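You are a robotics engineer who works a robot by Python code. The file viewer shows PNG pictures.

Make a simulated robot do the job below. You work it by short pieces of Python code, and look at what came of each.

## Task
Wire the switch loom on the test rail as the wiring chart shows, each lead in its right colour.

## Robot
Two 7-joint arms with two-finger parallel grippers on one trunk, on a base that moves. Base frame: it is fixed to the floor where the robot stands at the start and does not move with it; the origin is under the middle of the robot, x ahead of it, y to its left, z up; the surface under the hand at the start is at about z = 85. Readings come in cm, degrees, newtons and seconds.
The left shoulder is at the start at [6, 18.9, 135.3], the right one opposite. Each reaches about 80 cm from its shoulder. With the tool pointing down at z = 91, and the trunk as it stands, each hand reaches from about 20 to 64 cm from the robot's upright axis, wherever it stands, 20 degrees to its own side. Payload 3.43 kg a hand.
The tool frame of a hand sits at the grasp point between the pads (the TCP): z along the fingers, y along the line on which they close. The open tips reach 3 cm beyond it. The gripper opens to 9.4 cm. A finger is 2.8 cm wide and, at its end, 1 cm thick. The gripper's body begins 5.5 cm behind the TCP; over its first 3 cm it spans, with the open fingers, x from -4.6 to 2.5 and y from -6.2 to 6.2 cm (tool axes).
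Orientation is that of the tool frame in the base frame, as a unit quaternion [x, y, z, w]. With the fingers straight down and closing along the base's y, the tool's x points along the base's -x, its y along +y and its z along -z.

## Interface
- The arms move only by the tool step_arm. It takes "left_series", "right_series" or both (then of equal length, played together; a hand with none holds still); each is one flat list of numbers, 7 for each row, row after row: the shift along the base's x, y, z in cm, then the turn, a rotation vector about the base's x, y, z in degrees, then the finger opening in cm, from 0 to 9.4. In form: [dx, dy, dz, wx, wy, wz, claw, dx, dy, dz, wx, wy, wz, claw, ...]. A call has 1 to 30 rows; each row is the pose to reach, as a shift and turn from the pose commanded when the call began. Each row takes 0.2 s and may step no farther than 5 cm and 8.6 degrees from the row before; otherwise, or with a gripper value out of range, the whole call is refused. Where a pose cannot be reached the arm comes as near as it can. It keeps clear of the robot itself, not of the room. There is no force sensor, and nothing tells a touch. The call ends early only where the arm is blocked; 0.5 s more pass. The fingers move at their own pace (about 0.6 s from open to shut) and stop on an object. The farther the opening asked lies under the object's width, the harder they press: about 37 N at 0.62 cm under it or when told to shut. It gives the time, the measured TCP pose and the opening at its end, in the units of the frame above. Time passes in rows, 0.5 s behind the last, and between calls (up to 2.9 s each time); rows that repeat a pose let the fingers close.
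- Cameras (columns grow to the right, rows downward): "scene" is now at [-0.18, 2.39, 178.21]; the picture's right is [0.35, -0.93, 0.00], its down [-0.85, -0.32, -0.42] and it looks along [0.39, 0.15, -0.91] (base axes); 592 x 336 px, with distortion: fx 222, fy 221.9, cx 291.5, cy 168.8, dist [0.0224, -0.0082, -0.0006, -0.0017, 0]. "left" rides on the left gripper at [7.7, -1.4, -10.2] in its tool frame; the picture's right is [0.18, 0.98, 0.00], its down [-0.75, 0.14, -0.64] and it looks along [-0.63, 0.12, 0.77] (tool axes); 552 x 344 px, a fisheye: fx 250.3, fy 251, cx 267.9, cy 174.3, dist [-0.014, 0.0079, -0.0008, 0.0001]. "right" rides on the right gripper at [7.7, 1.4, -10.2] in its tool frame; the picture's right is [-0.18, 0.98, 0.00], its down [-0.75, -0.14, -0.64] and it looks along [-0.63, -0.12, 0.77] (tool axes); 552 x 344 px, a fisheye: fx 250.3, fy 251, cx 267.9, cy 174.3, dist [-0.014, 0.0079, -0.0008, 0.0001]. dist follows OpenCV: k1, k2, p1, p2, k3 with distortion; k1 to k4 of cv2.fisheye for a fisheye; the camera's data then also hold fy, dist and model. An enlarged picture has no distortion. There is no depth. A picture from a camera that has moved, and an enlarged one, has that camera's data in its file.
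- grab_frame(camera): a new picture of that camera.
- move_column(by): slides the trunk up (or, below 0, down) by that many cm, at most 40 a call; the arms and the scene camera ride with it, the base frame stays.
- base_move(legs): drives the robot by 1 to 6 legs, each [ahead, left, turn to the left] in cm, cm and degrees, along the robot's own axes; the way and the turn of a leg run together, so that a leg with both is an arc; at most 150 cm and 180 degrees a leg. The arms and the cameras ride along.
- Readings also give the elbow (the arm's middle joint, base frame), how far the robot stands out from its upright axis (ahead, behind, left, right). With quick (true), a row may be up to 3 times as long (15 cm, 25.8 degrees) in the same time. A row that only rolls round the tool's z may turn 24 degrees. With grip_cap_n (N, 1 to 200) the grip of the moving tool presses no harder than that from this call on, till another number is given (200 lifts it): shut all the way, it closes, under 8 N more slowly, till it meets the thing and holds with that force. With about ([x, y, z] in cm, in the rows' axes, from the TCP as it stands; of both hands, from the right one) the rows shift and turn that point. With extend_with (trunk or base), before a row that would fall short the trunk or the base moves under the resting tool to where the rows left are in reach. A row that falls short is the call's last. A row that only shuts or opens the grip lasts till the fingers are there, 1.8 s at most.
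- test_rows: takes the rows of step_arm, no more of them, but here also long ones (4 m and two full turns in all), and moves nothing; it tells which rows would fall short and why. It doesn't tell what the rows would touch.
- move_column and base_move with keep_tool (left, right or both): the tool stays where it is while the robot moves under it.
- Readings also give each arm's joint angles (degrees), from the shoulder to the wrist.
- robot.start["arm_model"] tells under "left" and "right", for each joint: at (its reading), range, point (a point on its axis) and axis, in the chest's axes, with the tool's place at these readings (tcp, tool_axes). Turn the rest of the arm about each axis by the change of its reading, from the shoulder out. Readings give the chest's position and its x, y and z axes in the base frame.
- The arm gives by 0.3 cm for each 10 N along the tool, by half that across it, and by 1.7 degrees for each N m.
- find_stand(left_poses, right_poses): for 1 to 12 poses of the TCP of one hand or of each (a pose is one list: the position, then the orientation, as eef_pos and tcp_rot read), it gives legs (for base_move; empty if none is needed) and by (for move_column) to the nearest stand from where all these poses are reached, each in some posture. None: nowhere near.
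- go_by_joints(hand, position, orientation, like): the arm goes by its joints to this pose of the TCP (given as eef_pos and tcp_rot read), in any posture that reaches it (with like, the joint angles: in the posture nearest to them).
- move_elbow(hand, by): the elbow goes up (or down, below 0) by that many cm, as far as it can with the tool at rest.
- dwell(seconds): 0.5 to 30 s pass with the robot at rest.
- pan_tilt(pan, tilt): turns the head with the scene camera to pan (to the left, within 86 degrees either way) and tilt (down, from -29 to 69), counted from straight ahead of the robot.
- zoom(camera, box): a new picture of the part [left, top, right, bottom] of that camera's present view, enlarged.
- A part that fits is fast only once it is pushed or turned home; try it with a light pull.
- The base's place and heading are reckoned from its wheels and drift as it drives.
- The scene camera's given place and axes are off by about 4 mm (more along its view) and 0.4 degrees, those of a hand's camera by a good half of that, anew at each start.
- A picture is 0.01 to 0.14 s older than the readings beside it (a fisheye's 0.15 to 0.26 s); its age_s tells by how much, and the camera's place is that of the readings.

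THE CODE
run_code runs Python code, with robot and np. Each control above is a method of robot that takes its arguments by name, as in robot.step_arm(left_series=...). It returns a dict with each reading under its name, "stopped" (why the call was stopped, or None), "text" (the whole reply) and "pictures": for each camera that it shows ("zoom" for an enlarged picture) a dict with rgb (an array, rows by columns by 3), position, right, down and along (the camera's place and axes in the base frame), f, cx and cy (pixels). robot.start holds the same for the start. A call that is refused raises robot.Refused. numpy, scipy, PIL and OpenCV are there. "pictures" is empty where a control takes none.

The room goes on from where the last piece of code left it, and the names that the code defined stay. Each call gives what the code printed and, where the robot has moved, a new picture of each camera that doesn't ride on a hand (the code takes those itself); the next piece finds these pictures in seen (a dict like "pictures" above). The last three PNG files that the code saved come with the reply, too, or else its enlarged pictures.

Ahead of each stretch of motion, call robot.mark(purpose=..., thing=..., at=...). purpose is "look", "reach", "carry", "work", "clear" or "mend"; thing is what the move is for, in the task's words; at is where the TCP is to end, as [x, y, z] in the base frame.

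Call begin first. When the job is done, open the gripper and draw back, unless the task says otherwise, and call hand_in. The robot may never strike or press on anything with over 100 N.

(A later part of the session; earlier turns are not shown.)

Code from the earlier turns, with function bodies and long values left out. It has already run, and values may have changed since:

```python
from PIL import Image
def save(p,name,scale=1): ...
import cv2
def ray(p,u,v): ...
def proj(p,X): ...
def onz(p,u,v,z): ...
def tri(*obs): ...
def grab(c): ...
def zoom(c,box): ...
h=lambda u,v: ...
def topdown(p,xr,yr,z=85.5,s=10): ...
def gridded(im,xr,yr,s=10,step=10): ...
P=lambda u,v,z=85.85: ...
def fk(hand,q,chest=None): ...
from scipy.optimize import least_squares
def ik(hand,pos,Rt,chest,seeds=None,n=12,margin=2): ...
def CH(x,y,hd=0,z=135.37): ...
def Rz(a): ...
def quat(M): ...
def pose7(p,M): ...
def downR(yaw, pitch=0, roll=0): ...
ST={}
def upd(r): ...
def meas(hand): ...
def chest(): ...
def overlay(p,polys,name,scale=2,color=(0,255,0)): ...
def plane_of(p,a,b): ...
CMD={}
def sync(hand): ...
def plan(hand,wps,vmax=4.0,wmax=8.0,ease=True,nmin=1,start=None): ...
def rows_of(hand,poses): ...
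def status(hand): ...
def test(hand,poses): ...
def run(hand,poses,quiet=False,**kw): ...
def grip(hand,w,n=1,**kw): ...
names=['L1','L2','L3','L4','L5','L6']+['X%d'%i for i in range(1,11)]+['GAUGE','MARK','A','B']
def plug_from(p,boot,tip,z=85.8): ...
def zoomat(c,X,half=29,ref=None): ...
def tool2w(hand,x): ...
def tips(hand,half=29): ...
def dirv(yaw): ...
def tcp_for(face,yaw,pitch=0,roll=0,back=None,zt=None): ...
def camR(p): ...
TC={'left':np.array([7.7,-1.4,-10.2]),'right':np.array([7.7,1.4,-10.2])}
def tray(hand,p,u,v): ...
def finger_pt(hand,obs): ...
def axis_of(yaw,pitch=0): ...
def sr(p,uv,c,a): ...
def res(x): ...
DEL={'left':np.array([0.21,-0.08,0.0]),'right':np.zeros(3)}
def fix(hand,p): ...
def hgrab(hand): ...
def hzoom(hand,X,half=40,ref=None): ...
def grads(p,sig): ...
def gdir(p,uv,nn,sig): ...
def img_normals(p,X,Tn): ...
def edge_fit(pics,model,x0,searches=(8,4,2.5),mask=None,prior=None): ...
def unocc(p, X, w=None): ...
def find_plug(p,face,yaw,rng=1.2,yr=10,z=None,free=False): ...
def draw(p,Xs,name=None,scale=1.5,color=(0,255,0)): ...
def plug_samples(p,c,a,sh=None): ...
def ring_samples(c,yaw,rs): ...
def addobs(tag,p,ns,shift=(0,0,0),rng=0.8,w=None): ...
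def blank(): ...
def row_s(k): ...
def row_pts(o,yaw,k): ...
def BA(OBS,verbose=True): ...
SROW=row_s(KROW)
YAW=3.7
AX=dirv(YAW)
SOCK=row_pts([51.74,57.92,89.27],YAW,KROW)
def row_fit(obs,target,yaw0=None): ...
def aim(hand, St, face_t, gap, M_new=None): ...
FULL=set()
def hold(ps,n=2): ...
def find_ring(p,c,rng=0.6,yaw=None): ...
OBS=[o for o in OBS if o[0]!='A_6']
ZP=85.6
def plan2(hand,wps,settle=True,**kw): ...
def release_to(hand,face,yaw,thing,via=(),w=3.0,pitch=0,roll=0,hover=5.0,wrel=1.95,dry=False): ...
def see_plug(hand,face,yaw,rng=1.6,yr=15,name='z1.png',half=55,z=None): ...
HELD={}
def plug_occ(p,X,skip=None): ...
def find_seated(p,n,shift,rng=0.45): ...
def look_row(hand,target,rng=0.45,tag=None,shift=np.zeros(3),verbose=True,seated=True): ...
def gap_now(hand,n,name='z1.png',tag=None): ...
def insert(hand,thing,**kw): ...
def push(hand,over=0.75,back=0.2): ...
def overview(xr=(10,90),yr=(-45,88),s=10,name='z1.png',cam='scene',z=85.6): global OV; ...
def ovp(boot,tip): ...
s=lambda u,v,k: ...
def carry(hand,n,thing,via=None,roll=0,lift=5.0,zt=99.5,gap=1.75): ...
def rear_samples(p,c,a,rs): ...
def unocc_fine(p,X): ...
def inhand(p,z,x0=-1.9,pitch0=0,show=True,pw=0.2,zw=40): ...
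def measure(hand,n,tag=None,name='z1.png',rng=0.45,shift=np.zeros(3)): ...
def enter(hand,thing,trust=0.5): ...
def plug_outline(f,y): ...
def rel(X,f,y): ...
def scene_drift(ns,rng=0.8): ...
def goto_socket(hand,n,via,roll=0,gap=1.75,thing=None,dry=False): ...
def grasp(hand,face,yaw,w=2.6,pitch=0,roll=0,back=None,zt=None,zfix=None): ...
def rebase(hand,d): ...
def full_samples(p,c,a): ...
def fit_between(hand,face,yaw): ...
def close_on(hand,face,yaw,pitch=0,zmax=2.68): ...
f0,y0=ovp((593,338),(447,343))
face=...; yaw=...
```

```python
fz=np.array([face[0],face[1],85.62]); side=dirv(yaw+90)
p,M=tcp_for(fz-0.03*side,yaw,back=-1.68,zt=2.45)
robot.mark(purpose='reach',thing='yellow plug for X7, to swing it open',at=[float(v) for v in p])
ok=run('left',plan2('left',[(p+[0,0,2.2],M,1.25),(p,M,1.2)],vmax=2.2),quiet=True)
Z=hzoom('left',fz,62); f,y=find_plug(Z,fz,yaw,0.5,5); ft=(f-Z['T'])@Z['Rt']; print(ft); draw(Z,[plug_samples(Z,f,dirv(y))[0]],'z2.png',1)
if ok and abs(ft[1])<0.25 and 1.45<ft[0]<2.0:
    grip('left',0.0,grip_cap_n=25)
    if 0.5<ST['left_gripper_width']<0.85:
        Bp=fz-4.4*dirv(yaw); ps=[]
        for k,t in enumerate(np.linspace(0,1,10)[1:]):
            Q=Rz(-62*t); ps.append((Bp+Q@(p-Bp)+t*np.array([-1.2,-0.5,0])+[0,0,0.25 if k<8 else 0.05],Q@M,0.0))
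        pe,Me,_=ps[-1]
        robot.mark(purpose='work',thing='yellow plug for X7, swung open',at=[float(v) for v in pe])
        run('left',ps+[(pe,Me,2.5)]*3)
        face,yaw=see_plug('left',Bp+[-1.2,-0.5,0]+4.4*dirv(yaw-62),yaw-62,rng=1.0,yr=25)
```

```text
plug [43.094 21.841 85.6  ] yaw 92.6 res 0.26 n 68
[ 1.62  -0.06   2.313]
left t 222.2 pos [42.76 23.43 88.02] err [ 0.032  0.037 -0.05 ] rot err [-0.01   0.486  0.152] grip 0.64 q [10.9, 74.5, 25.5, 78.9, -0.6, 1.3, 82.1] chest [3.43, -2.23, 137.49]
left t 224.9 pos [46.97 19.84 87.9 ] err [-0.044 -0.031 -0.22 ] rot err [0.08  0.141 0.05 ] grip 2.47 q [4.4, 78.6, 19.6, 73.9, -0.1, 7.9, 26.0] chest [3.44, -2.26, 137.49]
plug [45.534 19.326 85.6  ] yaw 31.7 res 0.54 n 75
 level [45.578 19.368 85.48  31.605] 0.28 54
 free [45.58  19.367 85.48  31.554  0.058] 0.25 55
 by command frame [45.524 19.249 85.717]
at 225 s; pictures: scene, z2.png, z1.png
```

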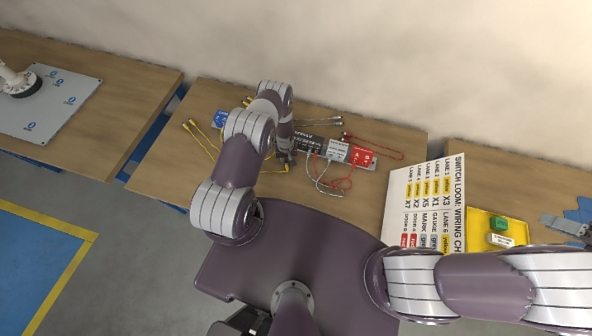

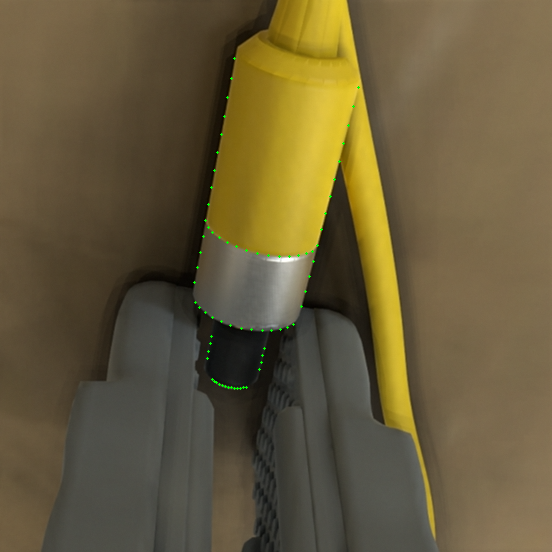

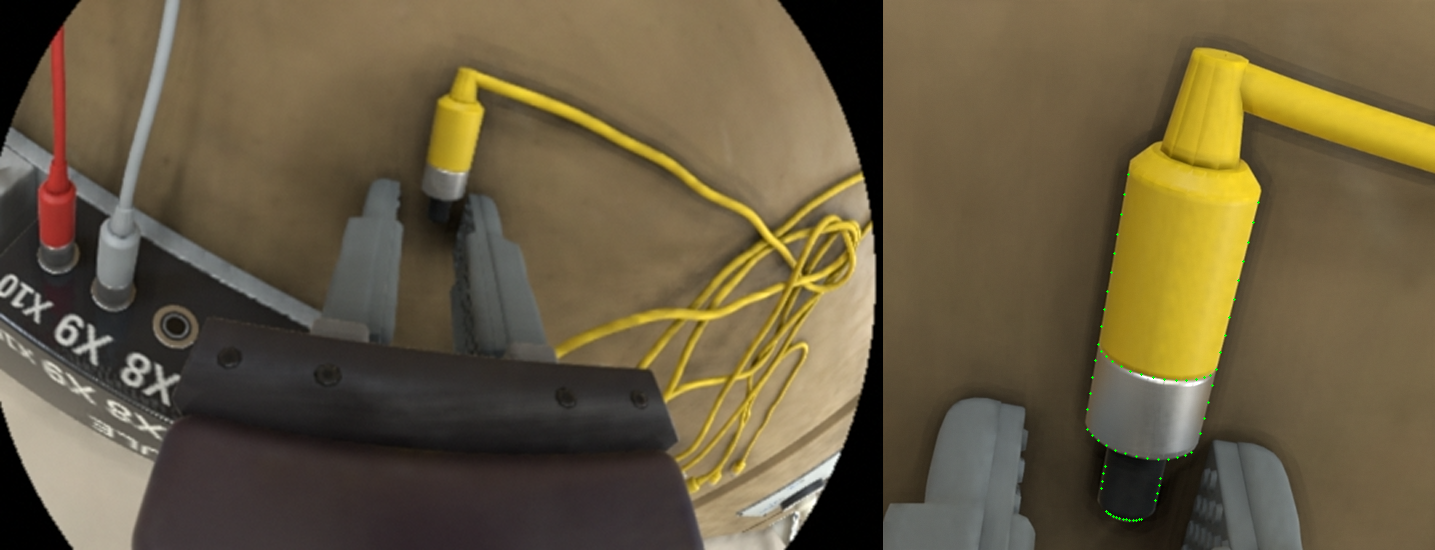

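```python
p,M=tcp_for([face[0],face[1],85.68],yaw); p0,M0,_=CMD['left']
robot.mark(purpose='reach',thing='yellow plug for X7',at=[float(v) for v in p])
ok=run('left',plan2('left',[(p+3.3*dirv(yaw),M,2.8),(p,M,2.8)],vmax=1.8),quiet=True) and close_on('left',face,yaw)
if ok:
    p0,M0,_=CMD['left']; Hd=HELD['left']; Mi=downR(YAW); gap=1.75
    tgt=SOCK['X7']-(gap-Hd['x'])*AX-Hd['z']*Mi[:,2]
    ps=plan2('left',[(p0+[0.3,0,2.5],M0),(tgt-2.5*AX+[0,0.2,0.3],Mi),(tgt,Mi)],vmax=2.5)
    robot.mark(purpose='carry',thing='yellow plug to X7',at=[float(v) for v in tgt+gap*AX])
    if 'every row' in test('left',ps) and run('left',ps): measure('left','X7','C_8',rng=0.5)
```

```text
plug [45.516 19.21  85.6  ] yaw 31.7 res 0.26 n 75
 before closing: face in tool [-1.815 -0.025  2.506] axis [-1.     0.001  0.   ] z at grip 2.536 res 0.25 n 113
left t 226.8 pos [43.82 18.25 88.24] err [-0.     0.049  0.09 ] rot err [0.3   0.204 0.081] grip 1.39 q [2.2, 75.1, 24.0, 79.3, -2.4, 1.7, 31.6] chest [3.43, -2.27, 137.49]
every row is in reach
left t 229.2 pos [51.   16.5  91.61] err [ 0.022  0.015 -0.196] rot err [0.225 0.122 0.313] grip 1.39 q [-0.7, 76.2, 15.4, 72.7, -0.4, 15.9, 4.7] chest [3.46, -2.27, 137.49]
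 drop X10 2.9
 row ['X9', 'X4', 'X3', 'X2', 'GAUGE', 'X1'] res [0.4 0.7 0.4 1.4 1.3 0.9] S [54.568 16.756 89.4    3.775 -0.042] sd [0.005 0.004 0.005]
 socket in tool [-3.401 -0.076  2.309] axis [-1.    -0.003 -0.003]
 in hand: face x -1.949 y -0.010 z 2.504 yaw 0.14 pitch -0.05 tip [-3.149 -0.003  2.507] res 0.37 n 62
 pin to hole: along 0.238, across [ 0.001 -0.073 -0.223]
at 229 s; pictures: scene, z1.png
```

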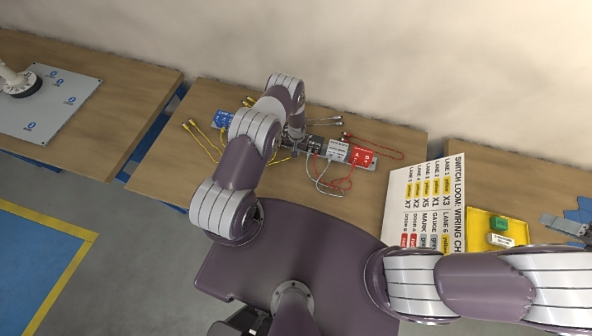

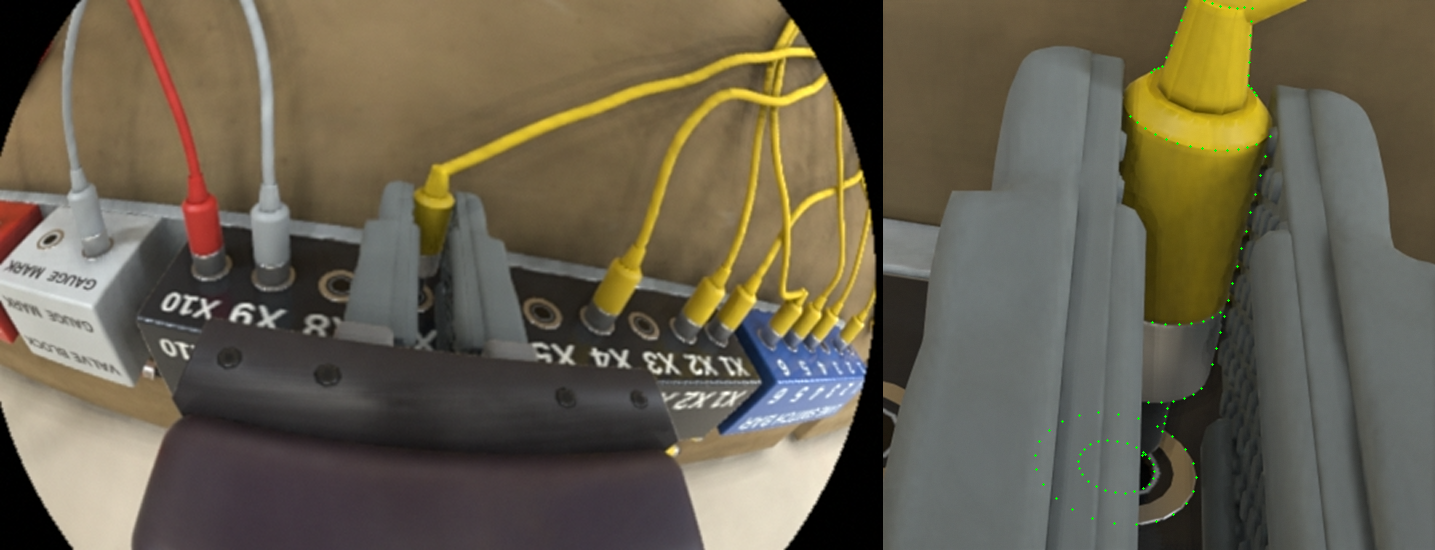

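```python
insert('left','yellow plug into X7')
overview(xr=(15,90),yr=(-40,85),s=10,name='z2.png')
```

```text
lateral [ 0.003 -0.068  0.223] turn [0. 0. 0.]
 drop X10 2.8
 gap 0.962 across [-0.     0.008  0.021] socket in tool [-2.926 -0.001  2.543]
left t 232.0 pos [52.6  16.54 91.76] err [ 0.383  0.045 -0.271] rot err [0.111 0.118 0.199] grip 1.39 q [-0.6, 77.4, 14.1, 70.2, -0.3, 18.3, 4.5] chest [3.7, -2.25, 137.46]
 drop X10 5.4
 drop X2 2.3
 gap 0.017 across [-0.     0.005  0.022] socket in tool [-1.981 -0.     2.553]
 SEATED X7
at 232 s; pictures: scene, z1.png, z2.png
```

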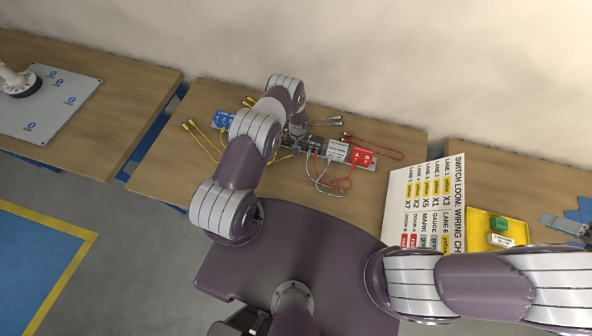

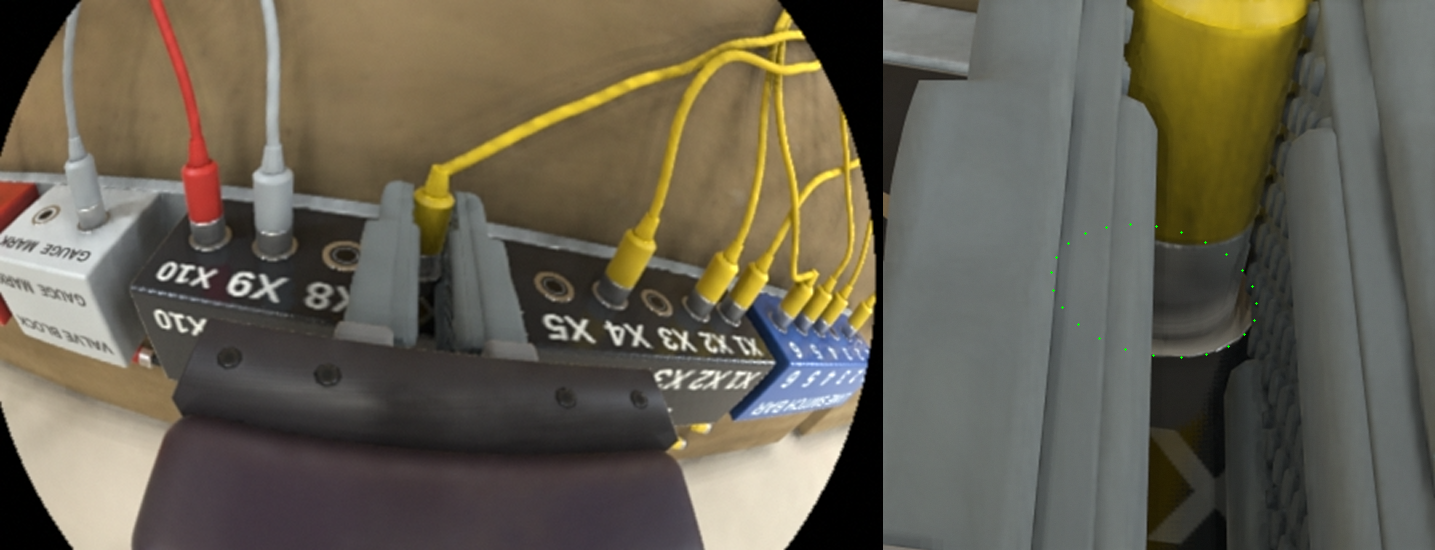

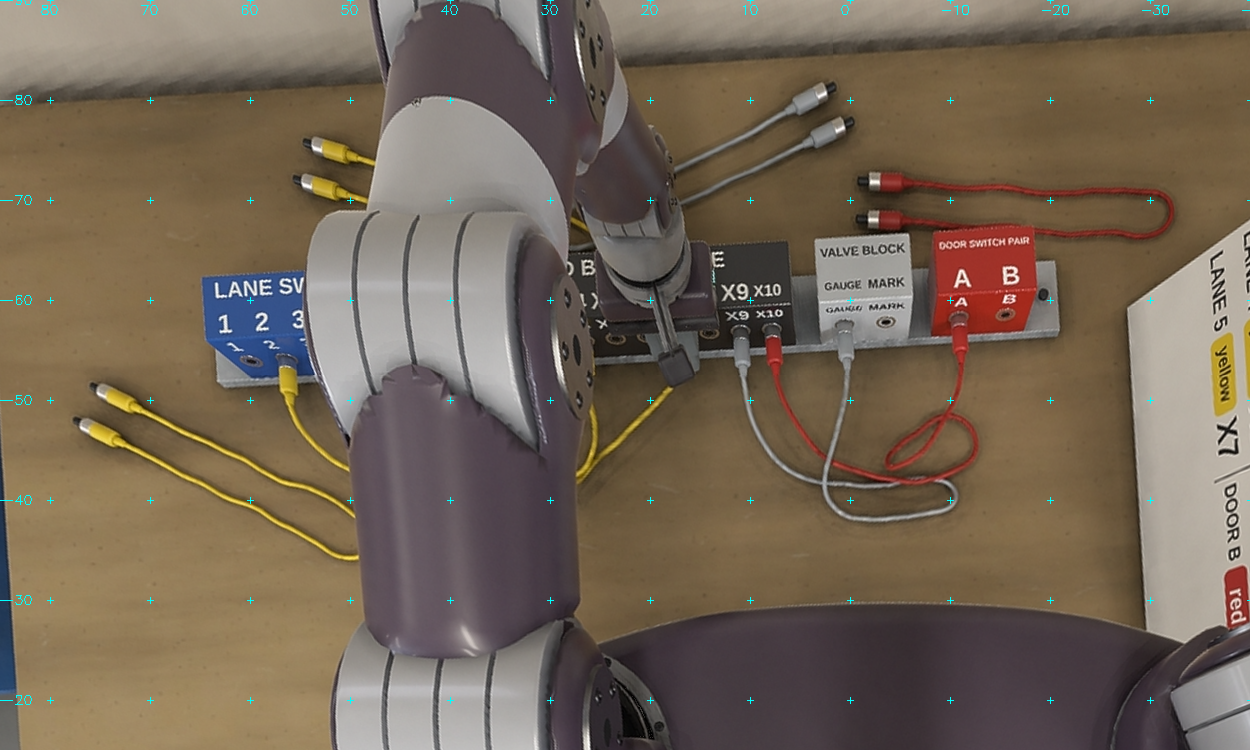

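```python
FAR=dict(Y1a=ovp((137,408),(90,386)),Y1b=ovp((123,443),(74,421)),Y6a=ovp((354,193),(293,179)),Y6b=ovp((358,158),(304,143)),G2a=ovp((803,145),(855,120)),G2b=ovp((786,109),(836,86)),R2a=ovp((912,222),(856,218)),R2b=ovp((912,183),(857,180)))
def pz(k,pitch=0,roll=0): 
    p,M=tcp_for(*FAR[k],pitch,roll); return pose7(p,M)
for hand,ks in (('left',['Y6a','Y6b']),('left',['Y6a','Y6b','Y1a','Y1b']),('right',['R2a','R2b']),('right',['G2a']),('right',['G2a','G2b']),('left',['G2a','G2b'])):
    print(hand,ks,robot.find_stand(**{hand+'_poses':[pz(k) for k in ks]})['text'].replace('\n',' '))
for X in (70,74,78,82,86):
    print(X,robot.find_stand(left_poses=[pose7([X,39,88],downR(0))],right_poses=[pose7([X,1,88],downR(0))])['text'].replace('\n',' '))
print(ST['robot x, y, heading'],ST['stands out'])
blank()
```

```text
(array([50.978, 75.099, 85.6  ]), 64.91640599380915) len 5.2
(array([47.455, 76.61 , 85.6  ]), 65.82089285331082) len 5.4
(array([71.758, 54.209, 85.6  ]), 77.07400087529412) len 6.3
(array([75.378, 53.442, 85.6  ]), 74.47588900324574) len 5.6
(array([77.443,  0.658, 85.6  ]), -64.3231843181618) len 5.8
(array([80.919,  2.446, 85.6  ]), -65.29756977222858) len 5.5
(array([68.114, -1.804, 85.6  ]), 85.91438322002507) len 5.6
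(array([71.937, -1.852, 85.6  ]), 86.87786953788432) len 5.5
left ['Y6a', 'Y6b'] legs: [[15.0, 30.0, 0.0]] by: -30.0
left ['Y6a', 'Y6b', 'Y1a', 'Y1b'] legs: [[15.0, 30.0, 0.0]] by: -30.0
right ['R2a', 'R2b'] legs: [[15.0, 7.5, 0.0], [0.0, 0.0, 15.0]] by: -10.0
right ['G2a'] legs: [[15.0, 7.5, 0.0], [0.0, 0.0, 15.0]] by: -30.0
right ['G2a', 'G2b'] legs: [[15.0, 7.5, 0.0], [0.0, 0.0, 15.0]] by: -20.0
left ['G2a', 'G2b'] legs: [[7.5, 0.0, 0.0], [0.0, 0.0, -30.0]] by: -20.0
70 legs: [[15.0, 15.0, 0.0]] by: -20.0
74 legs: [[15.0, 22.5, 0.0]] by: -30.0
78 legs: [[15.0, 22.5, 0.0]] by: -20.0
82 legs: None by: None
86 legs: None by: None
[3.36, -2.1, 0.0] [54.1, 24.7, 25.5, 72.8]
at 232 s; pictures: scene, b.png
```

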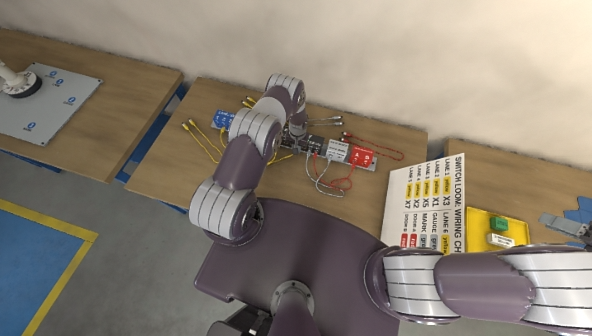

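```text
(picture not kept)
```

```python
rebase('left',[0.1,0.03,-0.15])
p0,M0,_=CMD['left']; pY,MY=tcp_for(*FAR['Y1a']); leg=np.array([13.6,22.0,0])
pre=pY+[0,0,11]-leg
robot.mark(purpose='clear',thing='plug in X7',at=[float(v) for v in p0+[0,0,3]])
ps1=[(p0,M0,1.95),(p0+[0,0,0.8],M0,1.95)]
ps2=plan('left',[(p0+[-0.15,0,3.2],M0,1.95),(np.array([46,32,100.5]),downR(30),3.0),(pre,MY,3.0)],start=ps1[-1],vmax=4.2)
if 'every row' in test('left',ps1+ps2):
    run('left',ps1[:1],quiet=True)
    robot.mark(purpose='reach',thing='yellow lead for LANE 1',at=[float(v) for v in pY])
    run('left',ps1[1:]+ps2)
    print(meas('right')[0],ST['right_elbow'])
    r=upd(robot.base_move(legs=[[13.6,22.0,0]])); print(r['stopped'],ST['time_s'],ST['robot x, y, heading'],ST['chest position'],ST['chest axes'])
    sync('left');sync('right'); status('left'); status('right')
```

```text
every row is in reach
left t 236.1 pos [36.4  51.22 98.93] err [-0.13  -0.068 -0.14 ] rot err [-0.149  0.448  0.175] grip 3.01 q [51.5, 65.0, 16.0, 76.9, -0.6, 22.5, 14.0] chest [3.38, -2.17, 137.45]
[ 38.09 -60.41 122.24] [19.41, -46.74, 149.37]
None 238.4 [17.08, 19.99, -0.1] [17.36, 20.26, 137.44] [[1.0, -0.0017, -0.0017], [0.0017, 1.0, -0.0009], [0.0017, 0.0009, 1.0]]
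left t 238.4 pos [50.69 73.37 98.91] err [0. 0. 0.] rot err [0. 0. 0.] grip 3.01 q [51.5, 64.8, 16.2, 77.2, -0.4, 21.8, 13.7] chest [17.36, 20.26, 137.44]
right t 238.4 pos [ 51.9  -38.22 122.18] err [0. 0. 0.] rot err [0. 0. 0.] grip 3.5 q [68.9, 46.4, 28.2, 47.8, -141.9, -79.4, -78.8] chest [17.36, 20.26, 137.44]
at 238 s; pictures: scene
```

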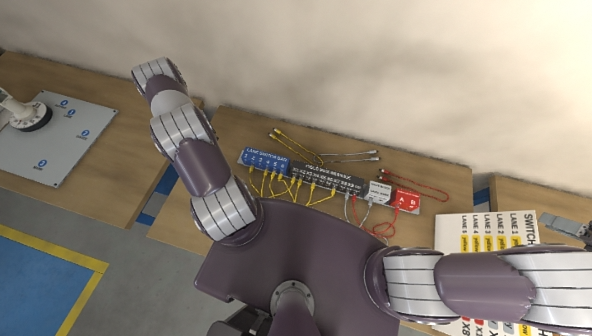

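```python
ns=['L1','L3','X3','X5','X6','X8','MARK','B']
D=scene_drift(ns,rng=1.0)
k=np.polyfit([SROW[n] for n in ns],D,1); print(k, 'yaw change',np.degrees(k[0][0]))
import shutil; shutil.copy('z1.png','z2.png')
```

```text
L1 [0.12  0.096 0.   ] 0.31 37
L3 [0.137 0.083 0.   ] 0.34 41
X3 [0.177 0.111 0.   ] 0.29 34
X5 [0.189 0.087 0.   ] 0.29 30
X6 [0.167 0.136 0.   ] 0.35 35
X8 [0.172 0.142 0.   ] 0.44 34
MARK [0.197 0.131 0.   ] 0.28 48
B [0.247 0.153 0.   ] 0.32 41
[[0.001 0.001 0.   ]
 [0.123 0.086 0.   ]] yaw change 0.08447660939061778
at 238 s; pictures: z1.png, z2.png
```

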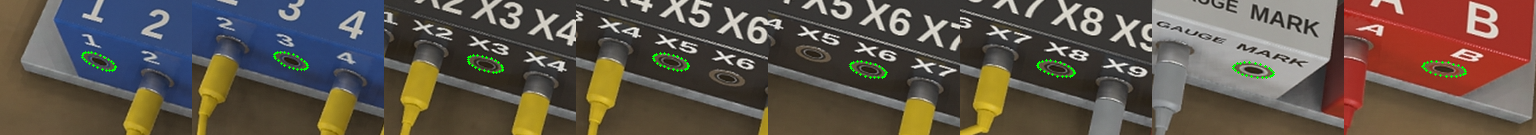

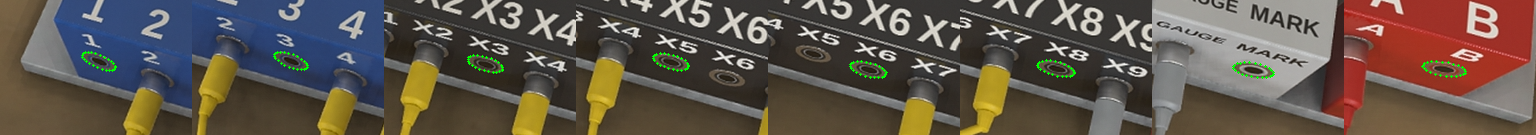

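```python
for n in names: SOCK[n]=SOCK[n]+k[0]*SROW[n]+k[1]
YAW=3.75; AX=dirv(YAW)
G=hgrab('left'); print(G['T'],CMD['left'][0])
rebase('left',(G['T']-CMD['left'][0])/2)
face,yaw=see_plug('left',*FAR['Y1a'],half=45)
```

```text
[50.824 73.52  98.84 ] [50.69 73.37 98.91]
plug [51.167 75.09  85.6  ] yaw 64.0 res 0.25 n 75
 level [51.178 75.118 85.512 64.038] 0.26 75
 free [51.183 75.137 85.471 64.025  0.238] 0.26 75
 by command frame [51.111 75.044 85.547]
at 238 s; pictures: z1.png
```

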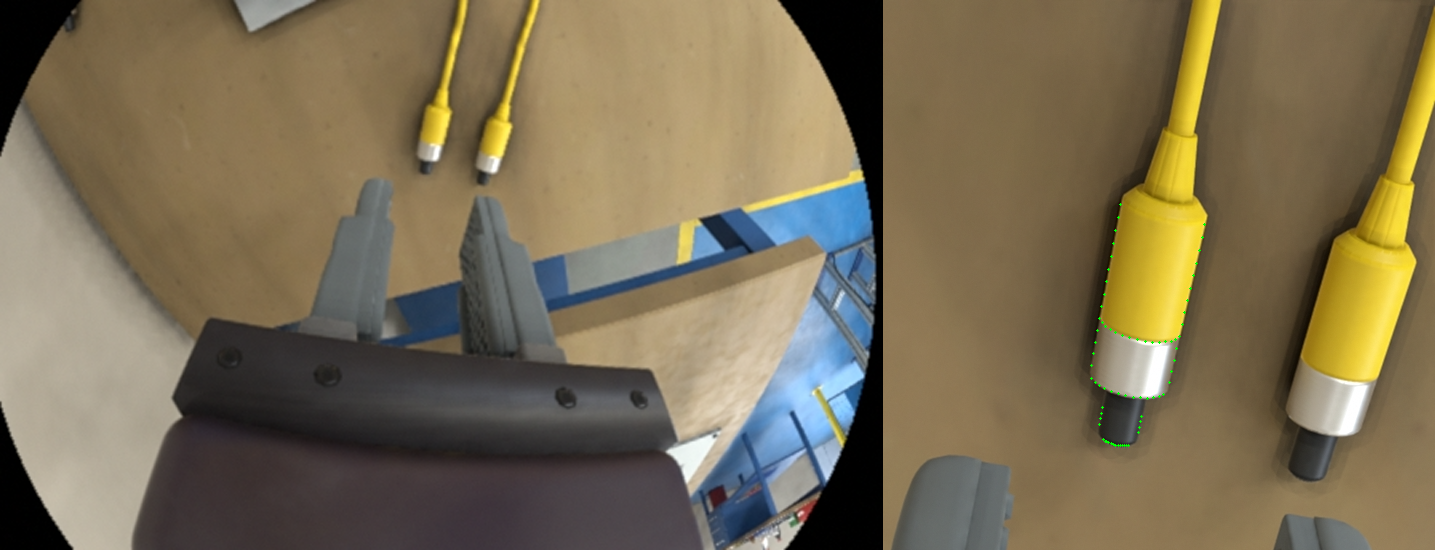

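```python
def look_row(hand,target,rng=0.45,tag=None,shift=np.zeros(3),verbose=True,seated=True):
    G=hgrab(hand); obs=[]
    for n in sorted(names,key=lambda n:abs(SROW[n]-SROW[target])):
        if len(obs)>=8 or abs(SROW[n]-SROW[target])>27: break
        X,_=ring_samples(SOCK[n]+shift,YAW,[1.05]); uv=proj(G,X)
        if uv[:,0].min()<14 or uv[:,0].max()>538 or uv[:,1].min()<6 or np.hypot(uv[:,0]-268,uv[:,1]-174).max()>272: continue
        if n in FULL:
            if not seated or unocc(G,X).mean()<0.7 or abs(SROW[n]-SROW[target])>19: continue
            Zk=hzoom(hand,SOCK[n]+shift-1.3*AX,36,G); r=find_seated(Zk,n,shift,rng)
            if r is None: continue
        else:
            if (unocc(G,X)&plug_occ(G,X)).mean()<0.7: continue
            Zk=hzoom(hand,SOCK[n]+shift,29,G); r=find_ring(Zk,SOCK[n]+shift,rng)
        c,er,k=r
        if k>=26 and er<0.9: obs.append((n,Zk,proj(Zk,c)))
    def rf(obs):
        o2=[]
        for o in obs: o2+=[o]*(1 if o[0] in FULL else 3)
        x,sd,e=row_fit(o2,target); ee={o[0]:k for o,k in zip(o2,e)}; return x,sd,np.array([ee[o[0]] for o in obs])
    x,sd,e=rf(obs)
    while e.max()>3.2 and len(obs)>3:
        obs=[o for o,k in zip(obs,e) if k<e.max()]; x,sd,e=rf(obs)
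    if tag: OBS.extend([(tag,)+o for o in obs if o[0] not in FULL])
    St=(x[:3]-G['T'])@G['Rt']; at=G['Rt'].T@dirv(x[3])
    if verbose: print(' row',[o[0] for o in obs],'res',e.round(1),'S',x); print(' socket in tool',St,'axis',at)
    return G,St,at,x
def grasp(hand,face,yaw,w=2.6,pitch=0,roll=0,back=None,zt=None,zfix=None):
    face=np.array([face[0],face[1],(face[2]+ZP)/2 if zfix is None else zfix])
    p,M=tcp_for(face,yaw,pitch,roll,back,zt)
    ps=plan2(hand,[(p-2.2*M[:,2],M,w),(p,M,w)],vmax=2.4)
    if not run(hand,ps,quiet=True): return False
    return close_on(hand,face,yaw,pitch)
ok=grasp('left',face,yaw)
if ok and carry('left','L1','yellow plug to LANE 1',zt=97): measure('left','L1','B_1',rng=0.5)
```

```text
plug [51.076 74.881 85.6  ] yaw 64.1 res 0.32 n 75
 before closing: face in tool [-1.977  0.049  2.52 ] axis [-1.     0.004 -0.001] z at grip 2.551 res 0.28 n 112
left t 240.7 pos [50.07 73.05 88.23] err [-0.165 -0.196  0.186] rot err [ 0.121 -0.194 -0.185] grip 1.38 q [52.0, 84.6, 14.6, 60.9, 0.2, 19.6, 11.7] chest [17.36, 20.02, 137.42]
every row is in reach
left t 243.7 pos [48.23 57.38 91.95] err [-0.064 -0.092  0.129] rot err [-0.111 -0.118  0.034] grip 1.38 q [36.8, 61.2, 35.9, 86.7, -5.1, -3.9, -27.8] chest [17.33, 19.81, 137.48]
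 row ['L3', 'L4', 'L5', 'L6'] res [0.1 0.7 0.6 0.5] S [52.097 57.73  89.514  3.907  0.556]
 socket in tool [-3.829  0.227  2.432] axis [-1.     0.003  0.004]
 in hand: face x -1.923 y -0.008 z 2.494 yaw 0.66 pitch -0.02 tip [-3.123  0.028  2.495] res 0.48 n 66
 pin to hole: along 0.691, across [ 0.     0.197 -0.09 ]
at 244 s; pictures: scene, z1.png
```

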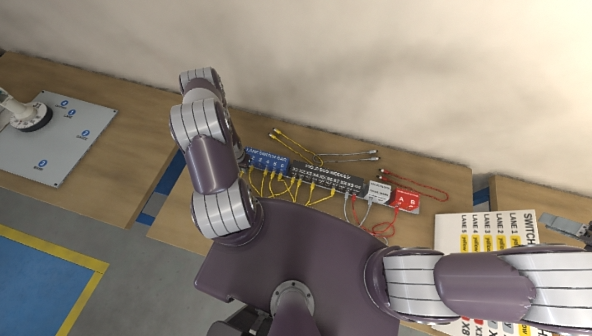

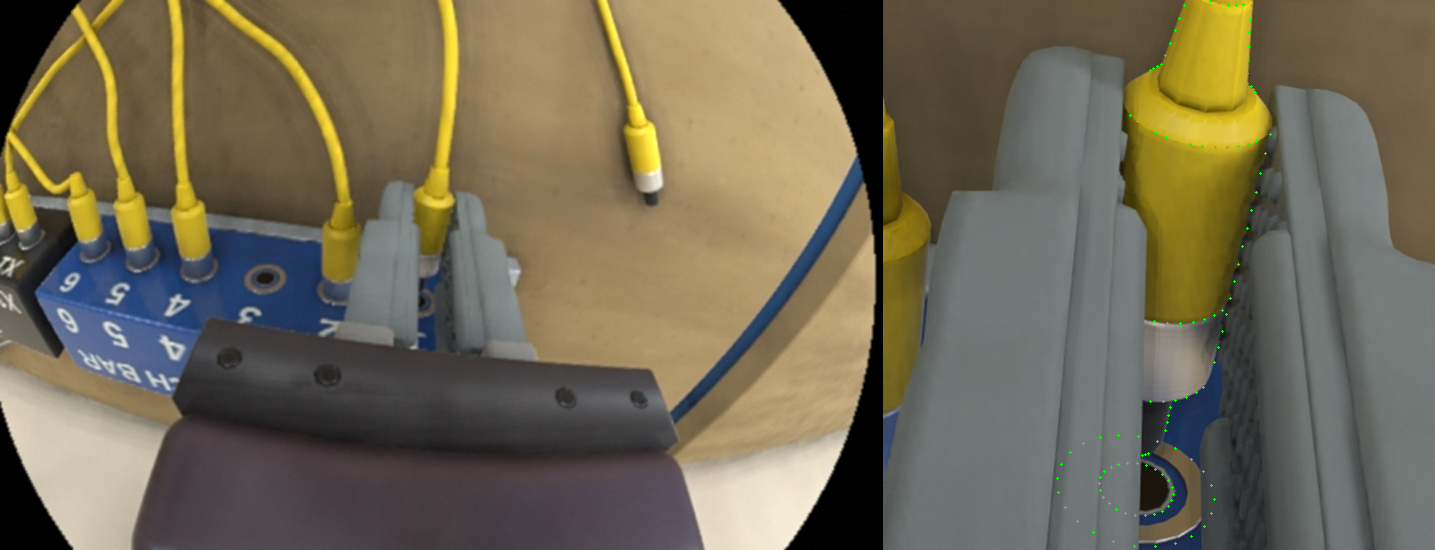

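```python
def target_ring(hand,G,S,c,a,both=True):
    Zk=hzoom(hand,S,29,G); e=dirv(YAW+90); up=np.array([0,0,1.])
    def smp(c0,k):
        ph=np.linspace(0,2*np.pi,72,endpoint=False);C=np.cos(ph)[:,None];Sn=np.sin(ph)[:,None]; rs=[0.95*k,0.449*k] if both else [0.95*k]
        return np.concatenate([c0+r*(C*e+Sn*up) for r in rs]),np.concatenate([-Sn*e+C*up for r in rs])
    cw=G['T']+G['Rt']@c; aw=G['Rt']@a
    def mk(p,X):
        t=np.linspace(0.6,0.998,150)[None,:,None]; Q=p['position']+(X[:,None]-p['position'])*t; D=Q-cw; s_=D@aw; r=np.linalg.norm(D-s_[...,None]*aw,axis=-1)
        hid=(((s_<0.05)&(s_>-3.5)&(r<0.83))|((s_<1.25)&(s_>=0)&(r<0.46))).any(1)
        w=ST[hand+'_gripper_width']; Xt=(X-p['T'])@p['Rt']; o=TC[hand]+DEL[hand]; Q=o+(Xt[:,None]-o)*np.linspace(0,0.995,200)[None,:,None]
        fin=((np.abs(Q[...,0])<1.45)&(Q[...,2]<3.05)&(np.abs(Q[...,1])>np.where(Q[...,2]<1.0,w/2-0.22,w/2))&(np.abs(Q[...,1])<2.7)).any(1)
        return ~hid&~fin
    X,Tn=smp(S,1); ok=mk(Zk,X)
    if ok.sum()<10: return None
    _,nn=img_normals(Zk,X,Tn); gs=np.arange(-0.12,0.121,0.015); off=(gs[:,None,None]*e+1.5*gs[None,:,None]*up).reshape(-1,3)
    uv=proj(Zk,(X[None]+off[:,None]).reshape(-1,3)).reshape(len(off),len(X),2)
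    c1=S+off[np.sqrt(gdir(Zk,uv,nn[None],1.5))[:,ok].sum(1).argmax()]
    x,er,k=edge_fit([Zk],lambda p,x:smp(c1+x[0]*e+x[1]*up,1),[0,0],searches=(3.5,2.5),mask=mk,prior=lambda x:x*5)
    return Zk,c1+x[0]*e+x[1]*up,er,k
_lr=look_row
def measure(hand,n,tag=None,name='z1.png',rng=0.45,shift=np.zeros(3)):
    global LASTOBS
    G,St,at,x=look_row(hand,n,tag=tag,rng=rng,shift=shift); Hd=HELD[hand]; Hd['shift']=shift
    B1=hzoom(hand,G['T']+G['Rt']@[-0.9,0,2.5],46,G); c,a,X=inhand(B1,Hd['z']-0.03,Hd['x'],-Hd['pitch'])
    c=c+[-0.015,0,0.025]; S=x[:3]
    r=target_ring(hand,G,S,c,a)
    if r is not None:
        o,d=ray(r[0],*proj(r[0],r[1])); S2=o+d*((S-o)@d); print(' target ring moves it by',S2-S,'res %.2f n %d'%r[2:])
        if r[3]>=10 and np.linalg.norm(S2-S)<0.15: S=S2; St=(S-G['T'])@G['Rt']
    d=St-(c+1.2*a); al=d@at; print(' pin to hole: along %.3f, across'%al,d-al*at)
    Image.fromarray(np.hstack([cv2.resize(G['rgb'],(883,550),interpolation=cv2.INTER_CUBIC),draw(B1,[X,ring_samples(S,YAW,[0.95,0.449])[0]],scale=1)[:550]])).save(name)
    Hd.update(St=St,at=at,c=c,a=a,n=n)
def row_fit(obs,target,yaw0=None):
    yaw0=YAW if yaw0 is None else yaw0
    rays=[(n,p,ray(p,*uv)[1]) for n,p,uv in obs]; S0=SOCK[target]
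    def pts(x,n): return x[:3]-(SROW[n]-SROW[target])*(dirv(x[3]+90)+[0,0,np.radians(x[4])])
    def f(x):
        r=[]
        for n,p,d in rays:
            v=pts(x,n)-p['position']; r+=list(np.cross(v/np.linalg.norm(v),d)/((1.2 if n in FULL else 0.5)/p['f']))
        return np.r_[r,(x[:3]-S0)/0.4,(x[3]-yaw0)/0.15,(x[4]+0.07)/0.12]
    r=least_squares(f,np.r_[S0,yaw0,0],loss='soft_l1',f_scale=3); sd=np.sqrt(np.diag(np.linalg.inv(r.jac.T@r.jac)))
    e=np.linalg.norm(r.fun[:3*len(rays)].reshape(-1,3),axis=1)*np.array([1.2 if n in FULL else 0.5 for n,_,_ in rays])
    return r.x,sd,e
measure('left','L1',rng=0.5)
```

```text
row ['L3', 'L4', 'L5', 'L6'] res [0.1 1.  1.4 1.2] S [52.213 57.702 89.36   3.635  0.021]
 socket in tool [-3.943  0.192  2.586] axis [-1.    -0.001  0.004]
 in hand: face x -1.925 y -0.008 z 2.495 yaw 0.66 pitch 0.04 tip [-3.125  0.028  2.493] res 0.44 n 66
 target ring moves it by [-0.009  0.008 -0.007] res 0.29 n 41
 pin to hole: along 0.794, across [0.    0.174 0.072]
at 244 s; pictures: z1.png
```

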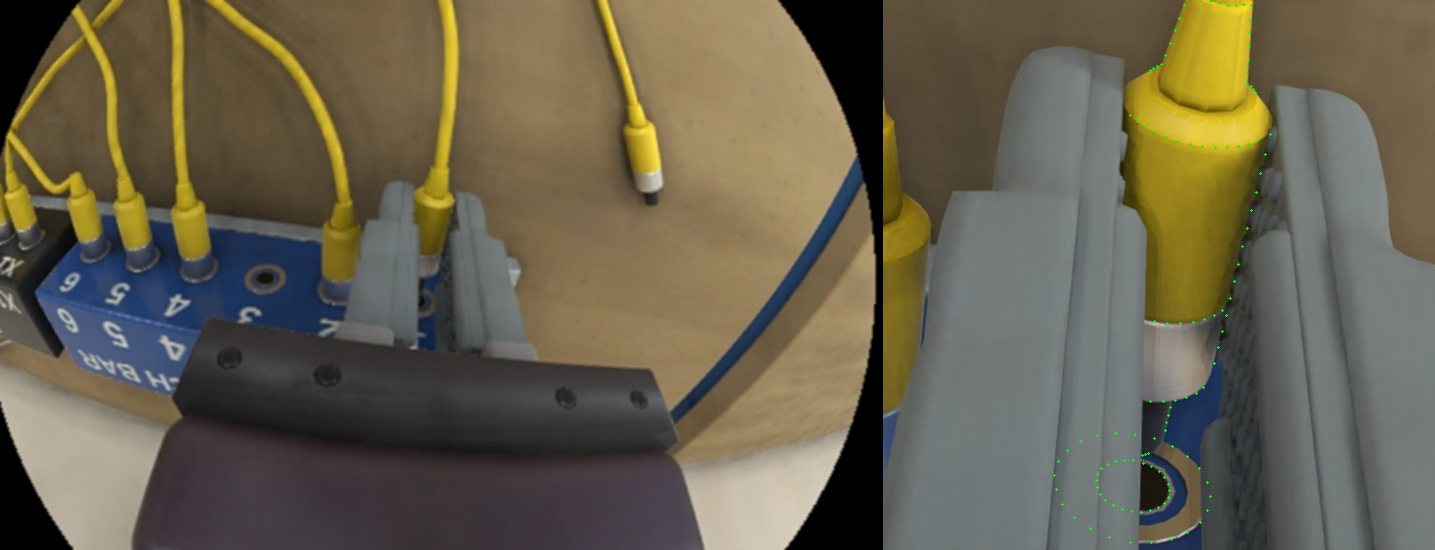

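```python
insert('left','yellow plug into LANE 1')
print(FULL)
import inspect
```

```text
lateral [-0.013  0.193 -0.072] turn [0. 0. 0.]
 gap 0.847 across [-0.     0.023 -0.053] socket in tool [-2.787  0.032  2.468]
left t 247.1 pos [50.21 57.54 91.82] err [ 0.138 -0.241  0.074] rot err [ 0.019 -0.572 -0.428] grip 1.38 q [35.5, 64.5, 30.3, 87.4, -9.4, -2.7, -22.6] chest [17.53, 19.97, 137.39]
 gap 0.040 across [-0.    -0.027  0.   ] socket in tool [-1.979 -0.013  2.519]
 SEATED L1
{'L5', 'X7', 'L2', 'A', 'X1', 'GAUGE', 'X2', 'X9', 'L1', 'X4', 'X10', 'L4', 'L6'}
at 247 s; pictures: scene, z1.png
```

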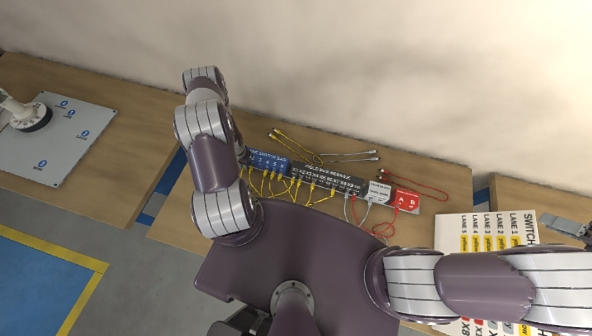

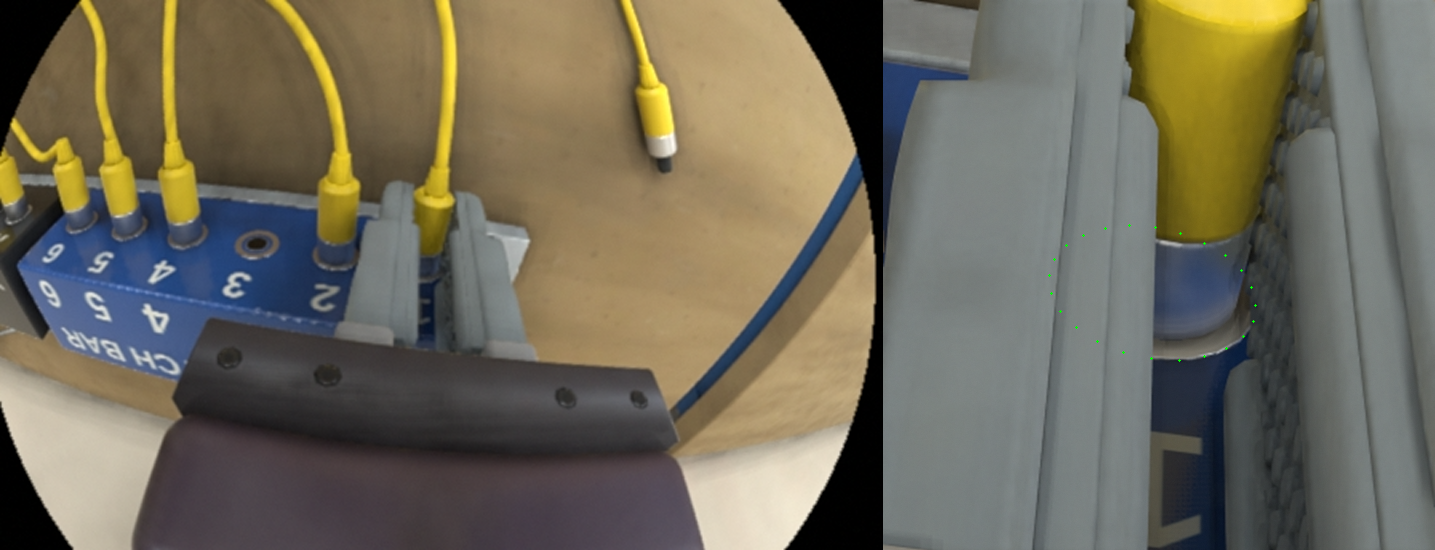

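```python
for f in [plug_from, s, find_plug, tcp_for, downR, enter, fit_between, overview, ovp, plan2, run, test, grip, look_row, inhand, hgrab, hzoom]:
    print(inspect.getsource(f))
G=hgrab('left')
f,y=plug_from(G,s(645,66,1.6),s(666,170,1.6),ZP); print(f,y)
f,y=see_plug('left',f,y)
FAR['Y1b']=(f,y)
```

```text
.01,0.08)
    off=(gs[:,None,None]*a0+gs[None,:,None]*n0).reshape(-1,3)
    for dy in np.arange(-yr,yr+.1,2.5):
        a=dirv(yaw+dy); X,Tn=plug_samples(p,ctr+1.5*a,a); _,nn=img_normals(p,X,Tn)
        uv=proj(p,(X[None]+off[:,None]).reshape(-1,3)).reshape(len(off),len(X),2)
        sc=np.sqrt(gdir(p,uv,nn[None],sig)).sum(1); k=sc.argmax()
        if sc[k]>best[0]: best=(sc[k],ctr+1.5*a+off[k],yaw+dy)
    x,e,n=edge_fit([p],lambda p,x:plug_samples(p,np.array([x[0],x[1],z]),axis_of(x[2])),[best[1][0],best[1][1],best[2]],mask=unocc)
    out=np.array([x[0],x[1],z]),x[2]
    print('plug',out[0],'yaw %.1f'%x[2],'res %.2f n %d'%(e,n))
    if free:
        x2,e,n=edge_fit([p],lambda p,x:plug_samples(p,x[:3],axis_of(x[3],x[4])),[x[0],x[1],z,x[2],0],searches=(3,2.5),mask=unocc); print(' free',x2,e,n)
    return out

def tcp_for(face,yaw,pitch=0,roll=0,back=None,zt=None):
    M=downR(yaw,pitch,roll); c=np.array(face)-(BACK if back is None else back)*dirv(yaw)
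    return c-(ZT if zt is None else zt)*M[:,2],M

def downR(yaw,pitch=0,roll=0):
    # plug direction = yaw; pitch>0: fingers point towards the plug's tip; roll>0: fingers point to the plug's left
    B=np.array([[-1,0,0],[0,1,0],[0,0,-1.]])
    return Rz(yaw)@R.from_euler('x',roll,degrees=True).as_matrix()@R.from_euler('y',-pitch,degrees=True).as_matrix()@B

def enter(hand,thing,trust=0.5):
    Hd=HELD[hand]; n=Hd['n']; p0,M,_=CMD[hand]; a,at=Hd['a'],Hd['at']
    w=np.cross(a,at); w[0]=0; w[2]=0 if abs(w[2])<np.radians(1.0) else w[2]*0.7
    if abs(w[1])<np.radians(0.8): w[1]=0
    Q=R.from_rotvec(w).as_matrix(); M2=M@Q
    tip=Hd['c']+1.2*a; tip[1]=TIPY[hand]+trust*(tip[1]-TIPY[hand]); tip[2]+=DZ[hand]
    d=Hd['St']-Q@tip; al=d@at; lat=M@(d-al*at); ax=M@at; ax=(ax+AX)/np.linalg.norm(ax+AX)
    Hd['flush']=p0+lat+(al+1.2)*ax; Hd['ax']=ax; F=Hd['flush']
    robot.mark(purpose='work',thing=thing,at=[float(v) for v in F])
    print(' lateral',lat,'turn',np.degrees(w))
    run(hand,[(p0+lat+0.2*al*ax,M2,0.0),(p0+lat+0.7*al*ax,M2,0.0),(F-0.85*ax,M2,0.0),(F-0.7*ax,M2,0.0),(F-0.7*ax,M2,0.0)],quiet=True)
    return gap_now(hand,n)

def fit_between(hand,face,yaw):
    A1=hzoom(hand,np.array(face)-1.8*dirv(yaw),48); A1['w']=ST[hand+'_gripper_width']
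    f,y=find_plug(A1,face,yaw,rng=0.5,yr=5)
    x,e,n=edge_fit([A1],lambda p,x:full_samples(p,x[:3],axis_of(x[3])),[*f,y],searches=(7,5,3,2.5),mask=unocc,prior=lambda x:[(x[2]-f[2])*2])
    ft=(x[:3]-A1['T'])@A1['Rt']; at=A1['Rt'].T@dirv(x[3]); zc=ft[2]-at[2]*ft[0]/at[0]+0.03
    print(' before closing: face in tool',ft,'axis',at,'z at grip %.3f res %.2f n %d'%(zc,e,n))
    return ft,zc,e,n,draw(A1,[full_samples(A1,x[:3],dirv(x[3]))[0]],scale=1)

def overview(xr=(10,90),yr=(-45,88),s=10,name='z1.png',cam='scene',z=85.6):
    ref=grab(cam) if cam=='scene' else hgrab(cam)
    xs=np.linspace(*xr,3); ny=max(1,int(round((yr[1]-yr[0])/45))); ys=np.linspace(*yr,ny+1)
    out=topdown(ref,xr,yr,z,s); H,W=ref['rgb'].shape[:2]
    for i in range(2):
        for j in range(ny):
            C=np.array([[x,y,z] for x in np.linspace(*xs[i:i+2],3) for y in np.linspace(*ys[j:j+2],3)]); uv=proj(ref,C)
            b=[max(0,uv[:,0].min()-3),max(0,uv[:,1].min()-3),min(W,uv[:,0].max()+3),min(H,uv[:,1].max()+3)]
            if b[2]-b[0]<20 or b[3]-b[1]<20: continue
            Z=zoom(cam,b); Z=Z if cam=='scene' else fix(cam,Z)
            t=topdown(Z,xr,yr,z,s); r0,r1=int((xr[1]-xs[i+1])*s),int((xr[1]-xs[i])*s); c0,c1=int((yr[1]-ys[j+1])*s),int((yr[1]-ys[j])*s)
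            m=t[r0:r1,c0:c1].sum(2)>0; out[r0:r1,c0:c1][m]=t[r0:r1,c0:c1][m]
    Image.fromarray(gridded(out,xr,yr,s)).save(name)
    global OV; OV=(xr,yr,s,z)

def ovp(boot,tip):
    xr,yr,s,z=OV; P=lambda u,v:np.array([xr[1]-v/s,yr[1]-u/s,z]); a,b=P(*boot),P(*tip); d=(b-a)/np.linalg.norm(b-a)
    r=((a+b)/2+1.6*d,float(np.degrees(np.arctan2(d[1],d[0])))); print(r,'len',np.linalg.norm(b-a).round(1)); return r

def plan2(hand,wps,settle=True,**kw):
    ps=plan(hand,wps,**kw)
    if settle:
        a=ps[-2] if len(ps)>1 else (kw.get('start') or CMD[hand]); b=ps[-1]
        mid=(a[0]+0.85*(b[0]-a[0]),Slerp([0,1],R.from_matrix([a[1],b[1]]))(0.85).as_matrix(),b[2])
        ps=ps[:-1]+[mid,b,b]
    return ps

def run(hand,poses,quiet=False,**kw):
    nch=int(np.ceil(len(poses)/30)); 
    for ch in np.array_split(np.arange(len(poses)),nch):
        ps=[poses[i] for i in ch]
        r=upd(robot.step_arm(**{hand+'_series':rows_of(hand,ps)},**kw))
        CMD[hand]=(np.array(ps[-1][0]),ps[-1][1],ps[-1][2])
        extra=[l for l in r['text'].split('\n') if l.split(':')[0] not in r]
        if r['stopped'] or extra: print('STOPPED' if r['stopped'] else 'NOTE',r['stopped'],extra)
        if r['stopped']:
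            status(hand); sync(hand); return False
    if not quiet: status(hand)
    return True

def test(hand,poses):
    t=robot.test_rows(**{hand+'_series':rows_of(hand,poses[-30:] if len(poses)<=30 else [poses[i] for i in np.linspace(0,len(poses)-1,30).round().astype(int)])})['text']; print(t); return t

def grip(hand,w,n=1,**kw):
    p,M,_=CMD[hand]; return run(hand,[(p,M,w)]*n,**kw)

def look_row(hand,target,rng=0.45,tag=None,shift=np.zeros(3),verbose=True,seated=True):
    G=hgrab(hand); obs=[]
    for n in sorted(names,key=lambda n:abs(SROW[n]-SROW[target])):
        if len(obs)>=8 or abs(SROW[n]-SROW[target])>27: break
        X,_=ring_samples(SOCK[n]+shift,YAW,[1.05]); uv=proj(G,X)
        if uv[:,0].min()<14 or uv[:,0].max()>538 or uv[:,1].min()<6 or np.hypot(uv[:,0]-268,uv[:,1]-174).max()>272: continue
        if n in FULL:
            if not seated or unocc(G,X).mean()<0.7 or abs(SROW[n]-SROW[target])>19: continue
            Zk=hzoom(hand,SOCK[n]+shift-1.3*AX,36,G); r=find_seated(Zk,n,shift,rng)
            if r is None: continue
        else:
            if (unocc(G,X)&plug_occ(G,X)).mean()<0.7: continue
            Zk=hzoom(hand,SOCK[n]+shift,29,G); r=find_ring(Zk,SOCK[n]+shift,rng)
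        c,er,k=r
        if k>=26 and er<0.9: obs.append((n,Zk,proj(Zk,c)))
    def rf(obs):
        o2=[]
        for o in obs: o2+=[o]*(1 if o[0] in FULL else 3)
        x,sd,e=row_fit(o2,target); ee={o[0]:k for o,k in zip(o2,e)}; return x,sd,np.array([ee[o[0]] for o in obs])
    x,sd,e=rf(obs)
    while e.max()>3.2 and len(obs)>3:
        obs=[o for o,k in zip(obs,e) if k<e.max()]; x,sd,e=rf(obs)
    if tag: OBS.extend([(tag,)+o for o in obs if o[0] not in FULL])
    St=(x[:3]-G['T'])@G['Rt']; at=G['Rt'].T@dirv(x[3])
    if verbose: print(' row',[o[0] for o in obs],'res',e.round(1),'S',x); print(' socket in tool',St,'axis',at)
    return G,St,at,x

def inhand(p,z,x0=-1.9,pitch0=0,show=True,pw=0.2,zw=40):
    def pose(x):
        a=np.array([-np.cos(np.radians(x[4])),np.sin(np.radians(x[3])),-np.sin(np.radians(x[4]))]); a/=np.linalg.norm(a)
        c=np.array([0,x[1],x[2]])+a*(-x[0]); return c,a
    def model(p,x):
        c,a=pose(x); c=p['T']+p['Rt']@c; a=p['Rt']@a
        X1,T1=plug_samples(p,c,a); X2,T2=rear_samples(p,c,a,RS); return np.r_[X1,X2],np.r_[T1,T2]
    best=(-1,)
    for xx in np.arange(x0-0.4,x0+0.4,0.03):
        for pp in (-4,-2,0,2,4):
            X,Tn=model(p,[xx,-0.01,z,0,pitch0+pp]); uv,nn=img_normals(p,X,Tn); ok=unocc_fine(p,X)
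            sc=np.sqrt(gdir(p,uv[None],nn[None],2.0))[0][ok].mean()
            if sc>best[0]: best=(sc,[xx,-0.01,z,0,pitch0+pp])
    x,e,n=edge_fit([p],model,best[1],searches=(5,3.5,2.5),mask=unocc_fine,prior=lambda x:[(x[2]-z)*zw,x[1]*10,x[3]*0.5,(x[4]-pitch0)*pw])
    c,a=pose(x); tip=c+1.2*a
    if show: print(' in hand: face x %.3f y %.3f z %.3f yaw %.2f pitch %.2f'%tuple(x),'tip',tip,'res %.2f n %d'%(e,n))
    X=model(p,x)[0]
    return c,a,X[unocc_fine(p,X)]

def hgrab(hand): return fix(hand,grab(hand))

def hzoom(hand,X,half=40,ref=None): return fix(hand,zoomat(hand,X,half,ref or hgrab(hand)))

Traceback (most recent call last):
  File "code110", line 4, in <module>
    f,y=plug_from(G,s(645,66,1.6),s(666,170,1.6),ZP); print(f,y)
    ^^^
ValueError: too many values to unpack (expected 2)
at 247 s; pictures: none, as the robot has not moved
```

```python
G=hgrab('left')
r=plug_from(G,s(645,66,1.6),s(666,170,1.6),ZP); print(r)
f,y=see_plug('left',r[0],r[1])
FAR['Y1b']=(f,y)
overview(xr=(15,90),yr=(-25,88),s=11,name='z2.png')
```

```text
(array([45.168, 67.988, 85.6  ]), np.float64(40.69250645780815), np.float64(5.486268185050555))
plug [45.21  68.019 85.6  ] yaw 40.3 res 0.26 n 75
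 level [45.21  68.    85.636 40.292] 0.25 75
 free [45.213 68.009 85.626 40.221  0.139] 0.25 75
 by command frame [45.084 68.06  85.566]
at 247 s; pictures: z1.png, z2.png
```

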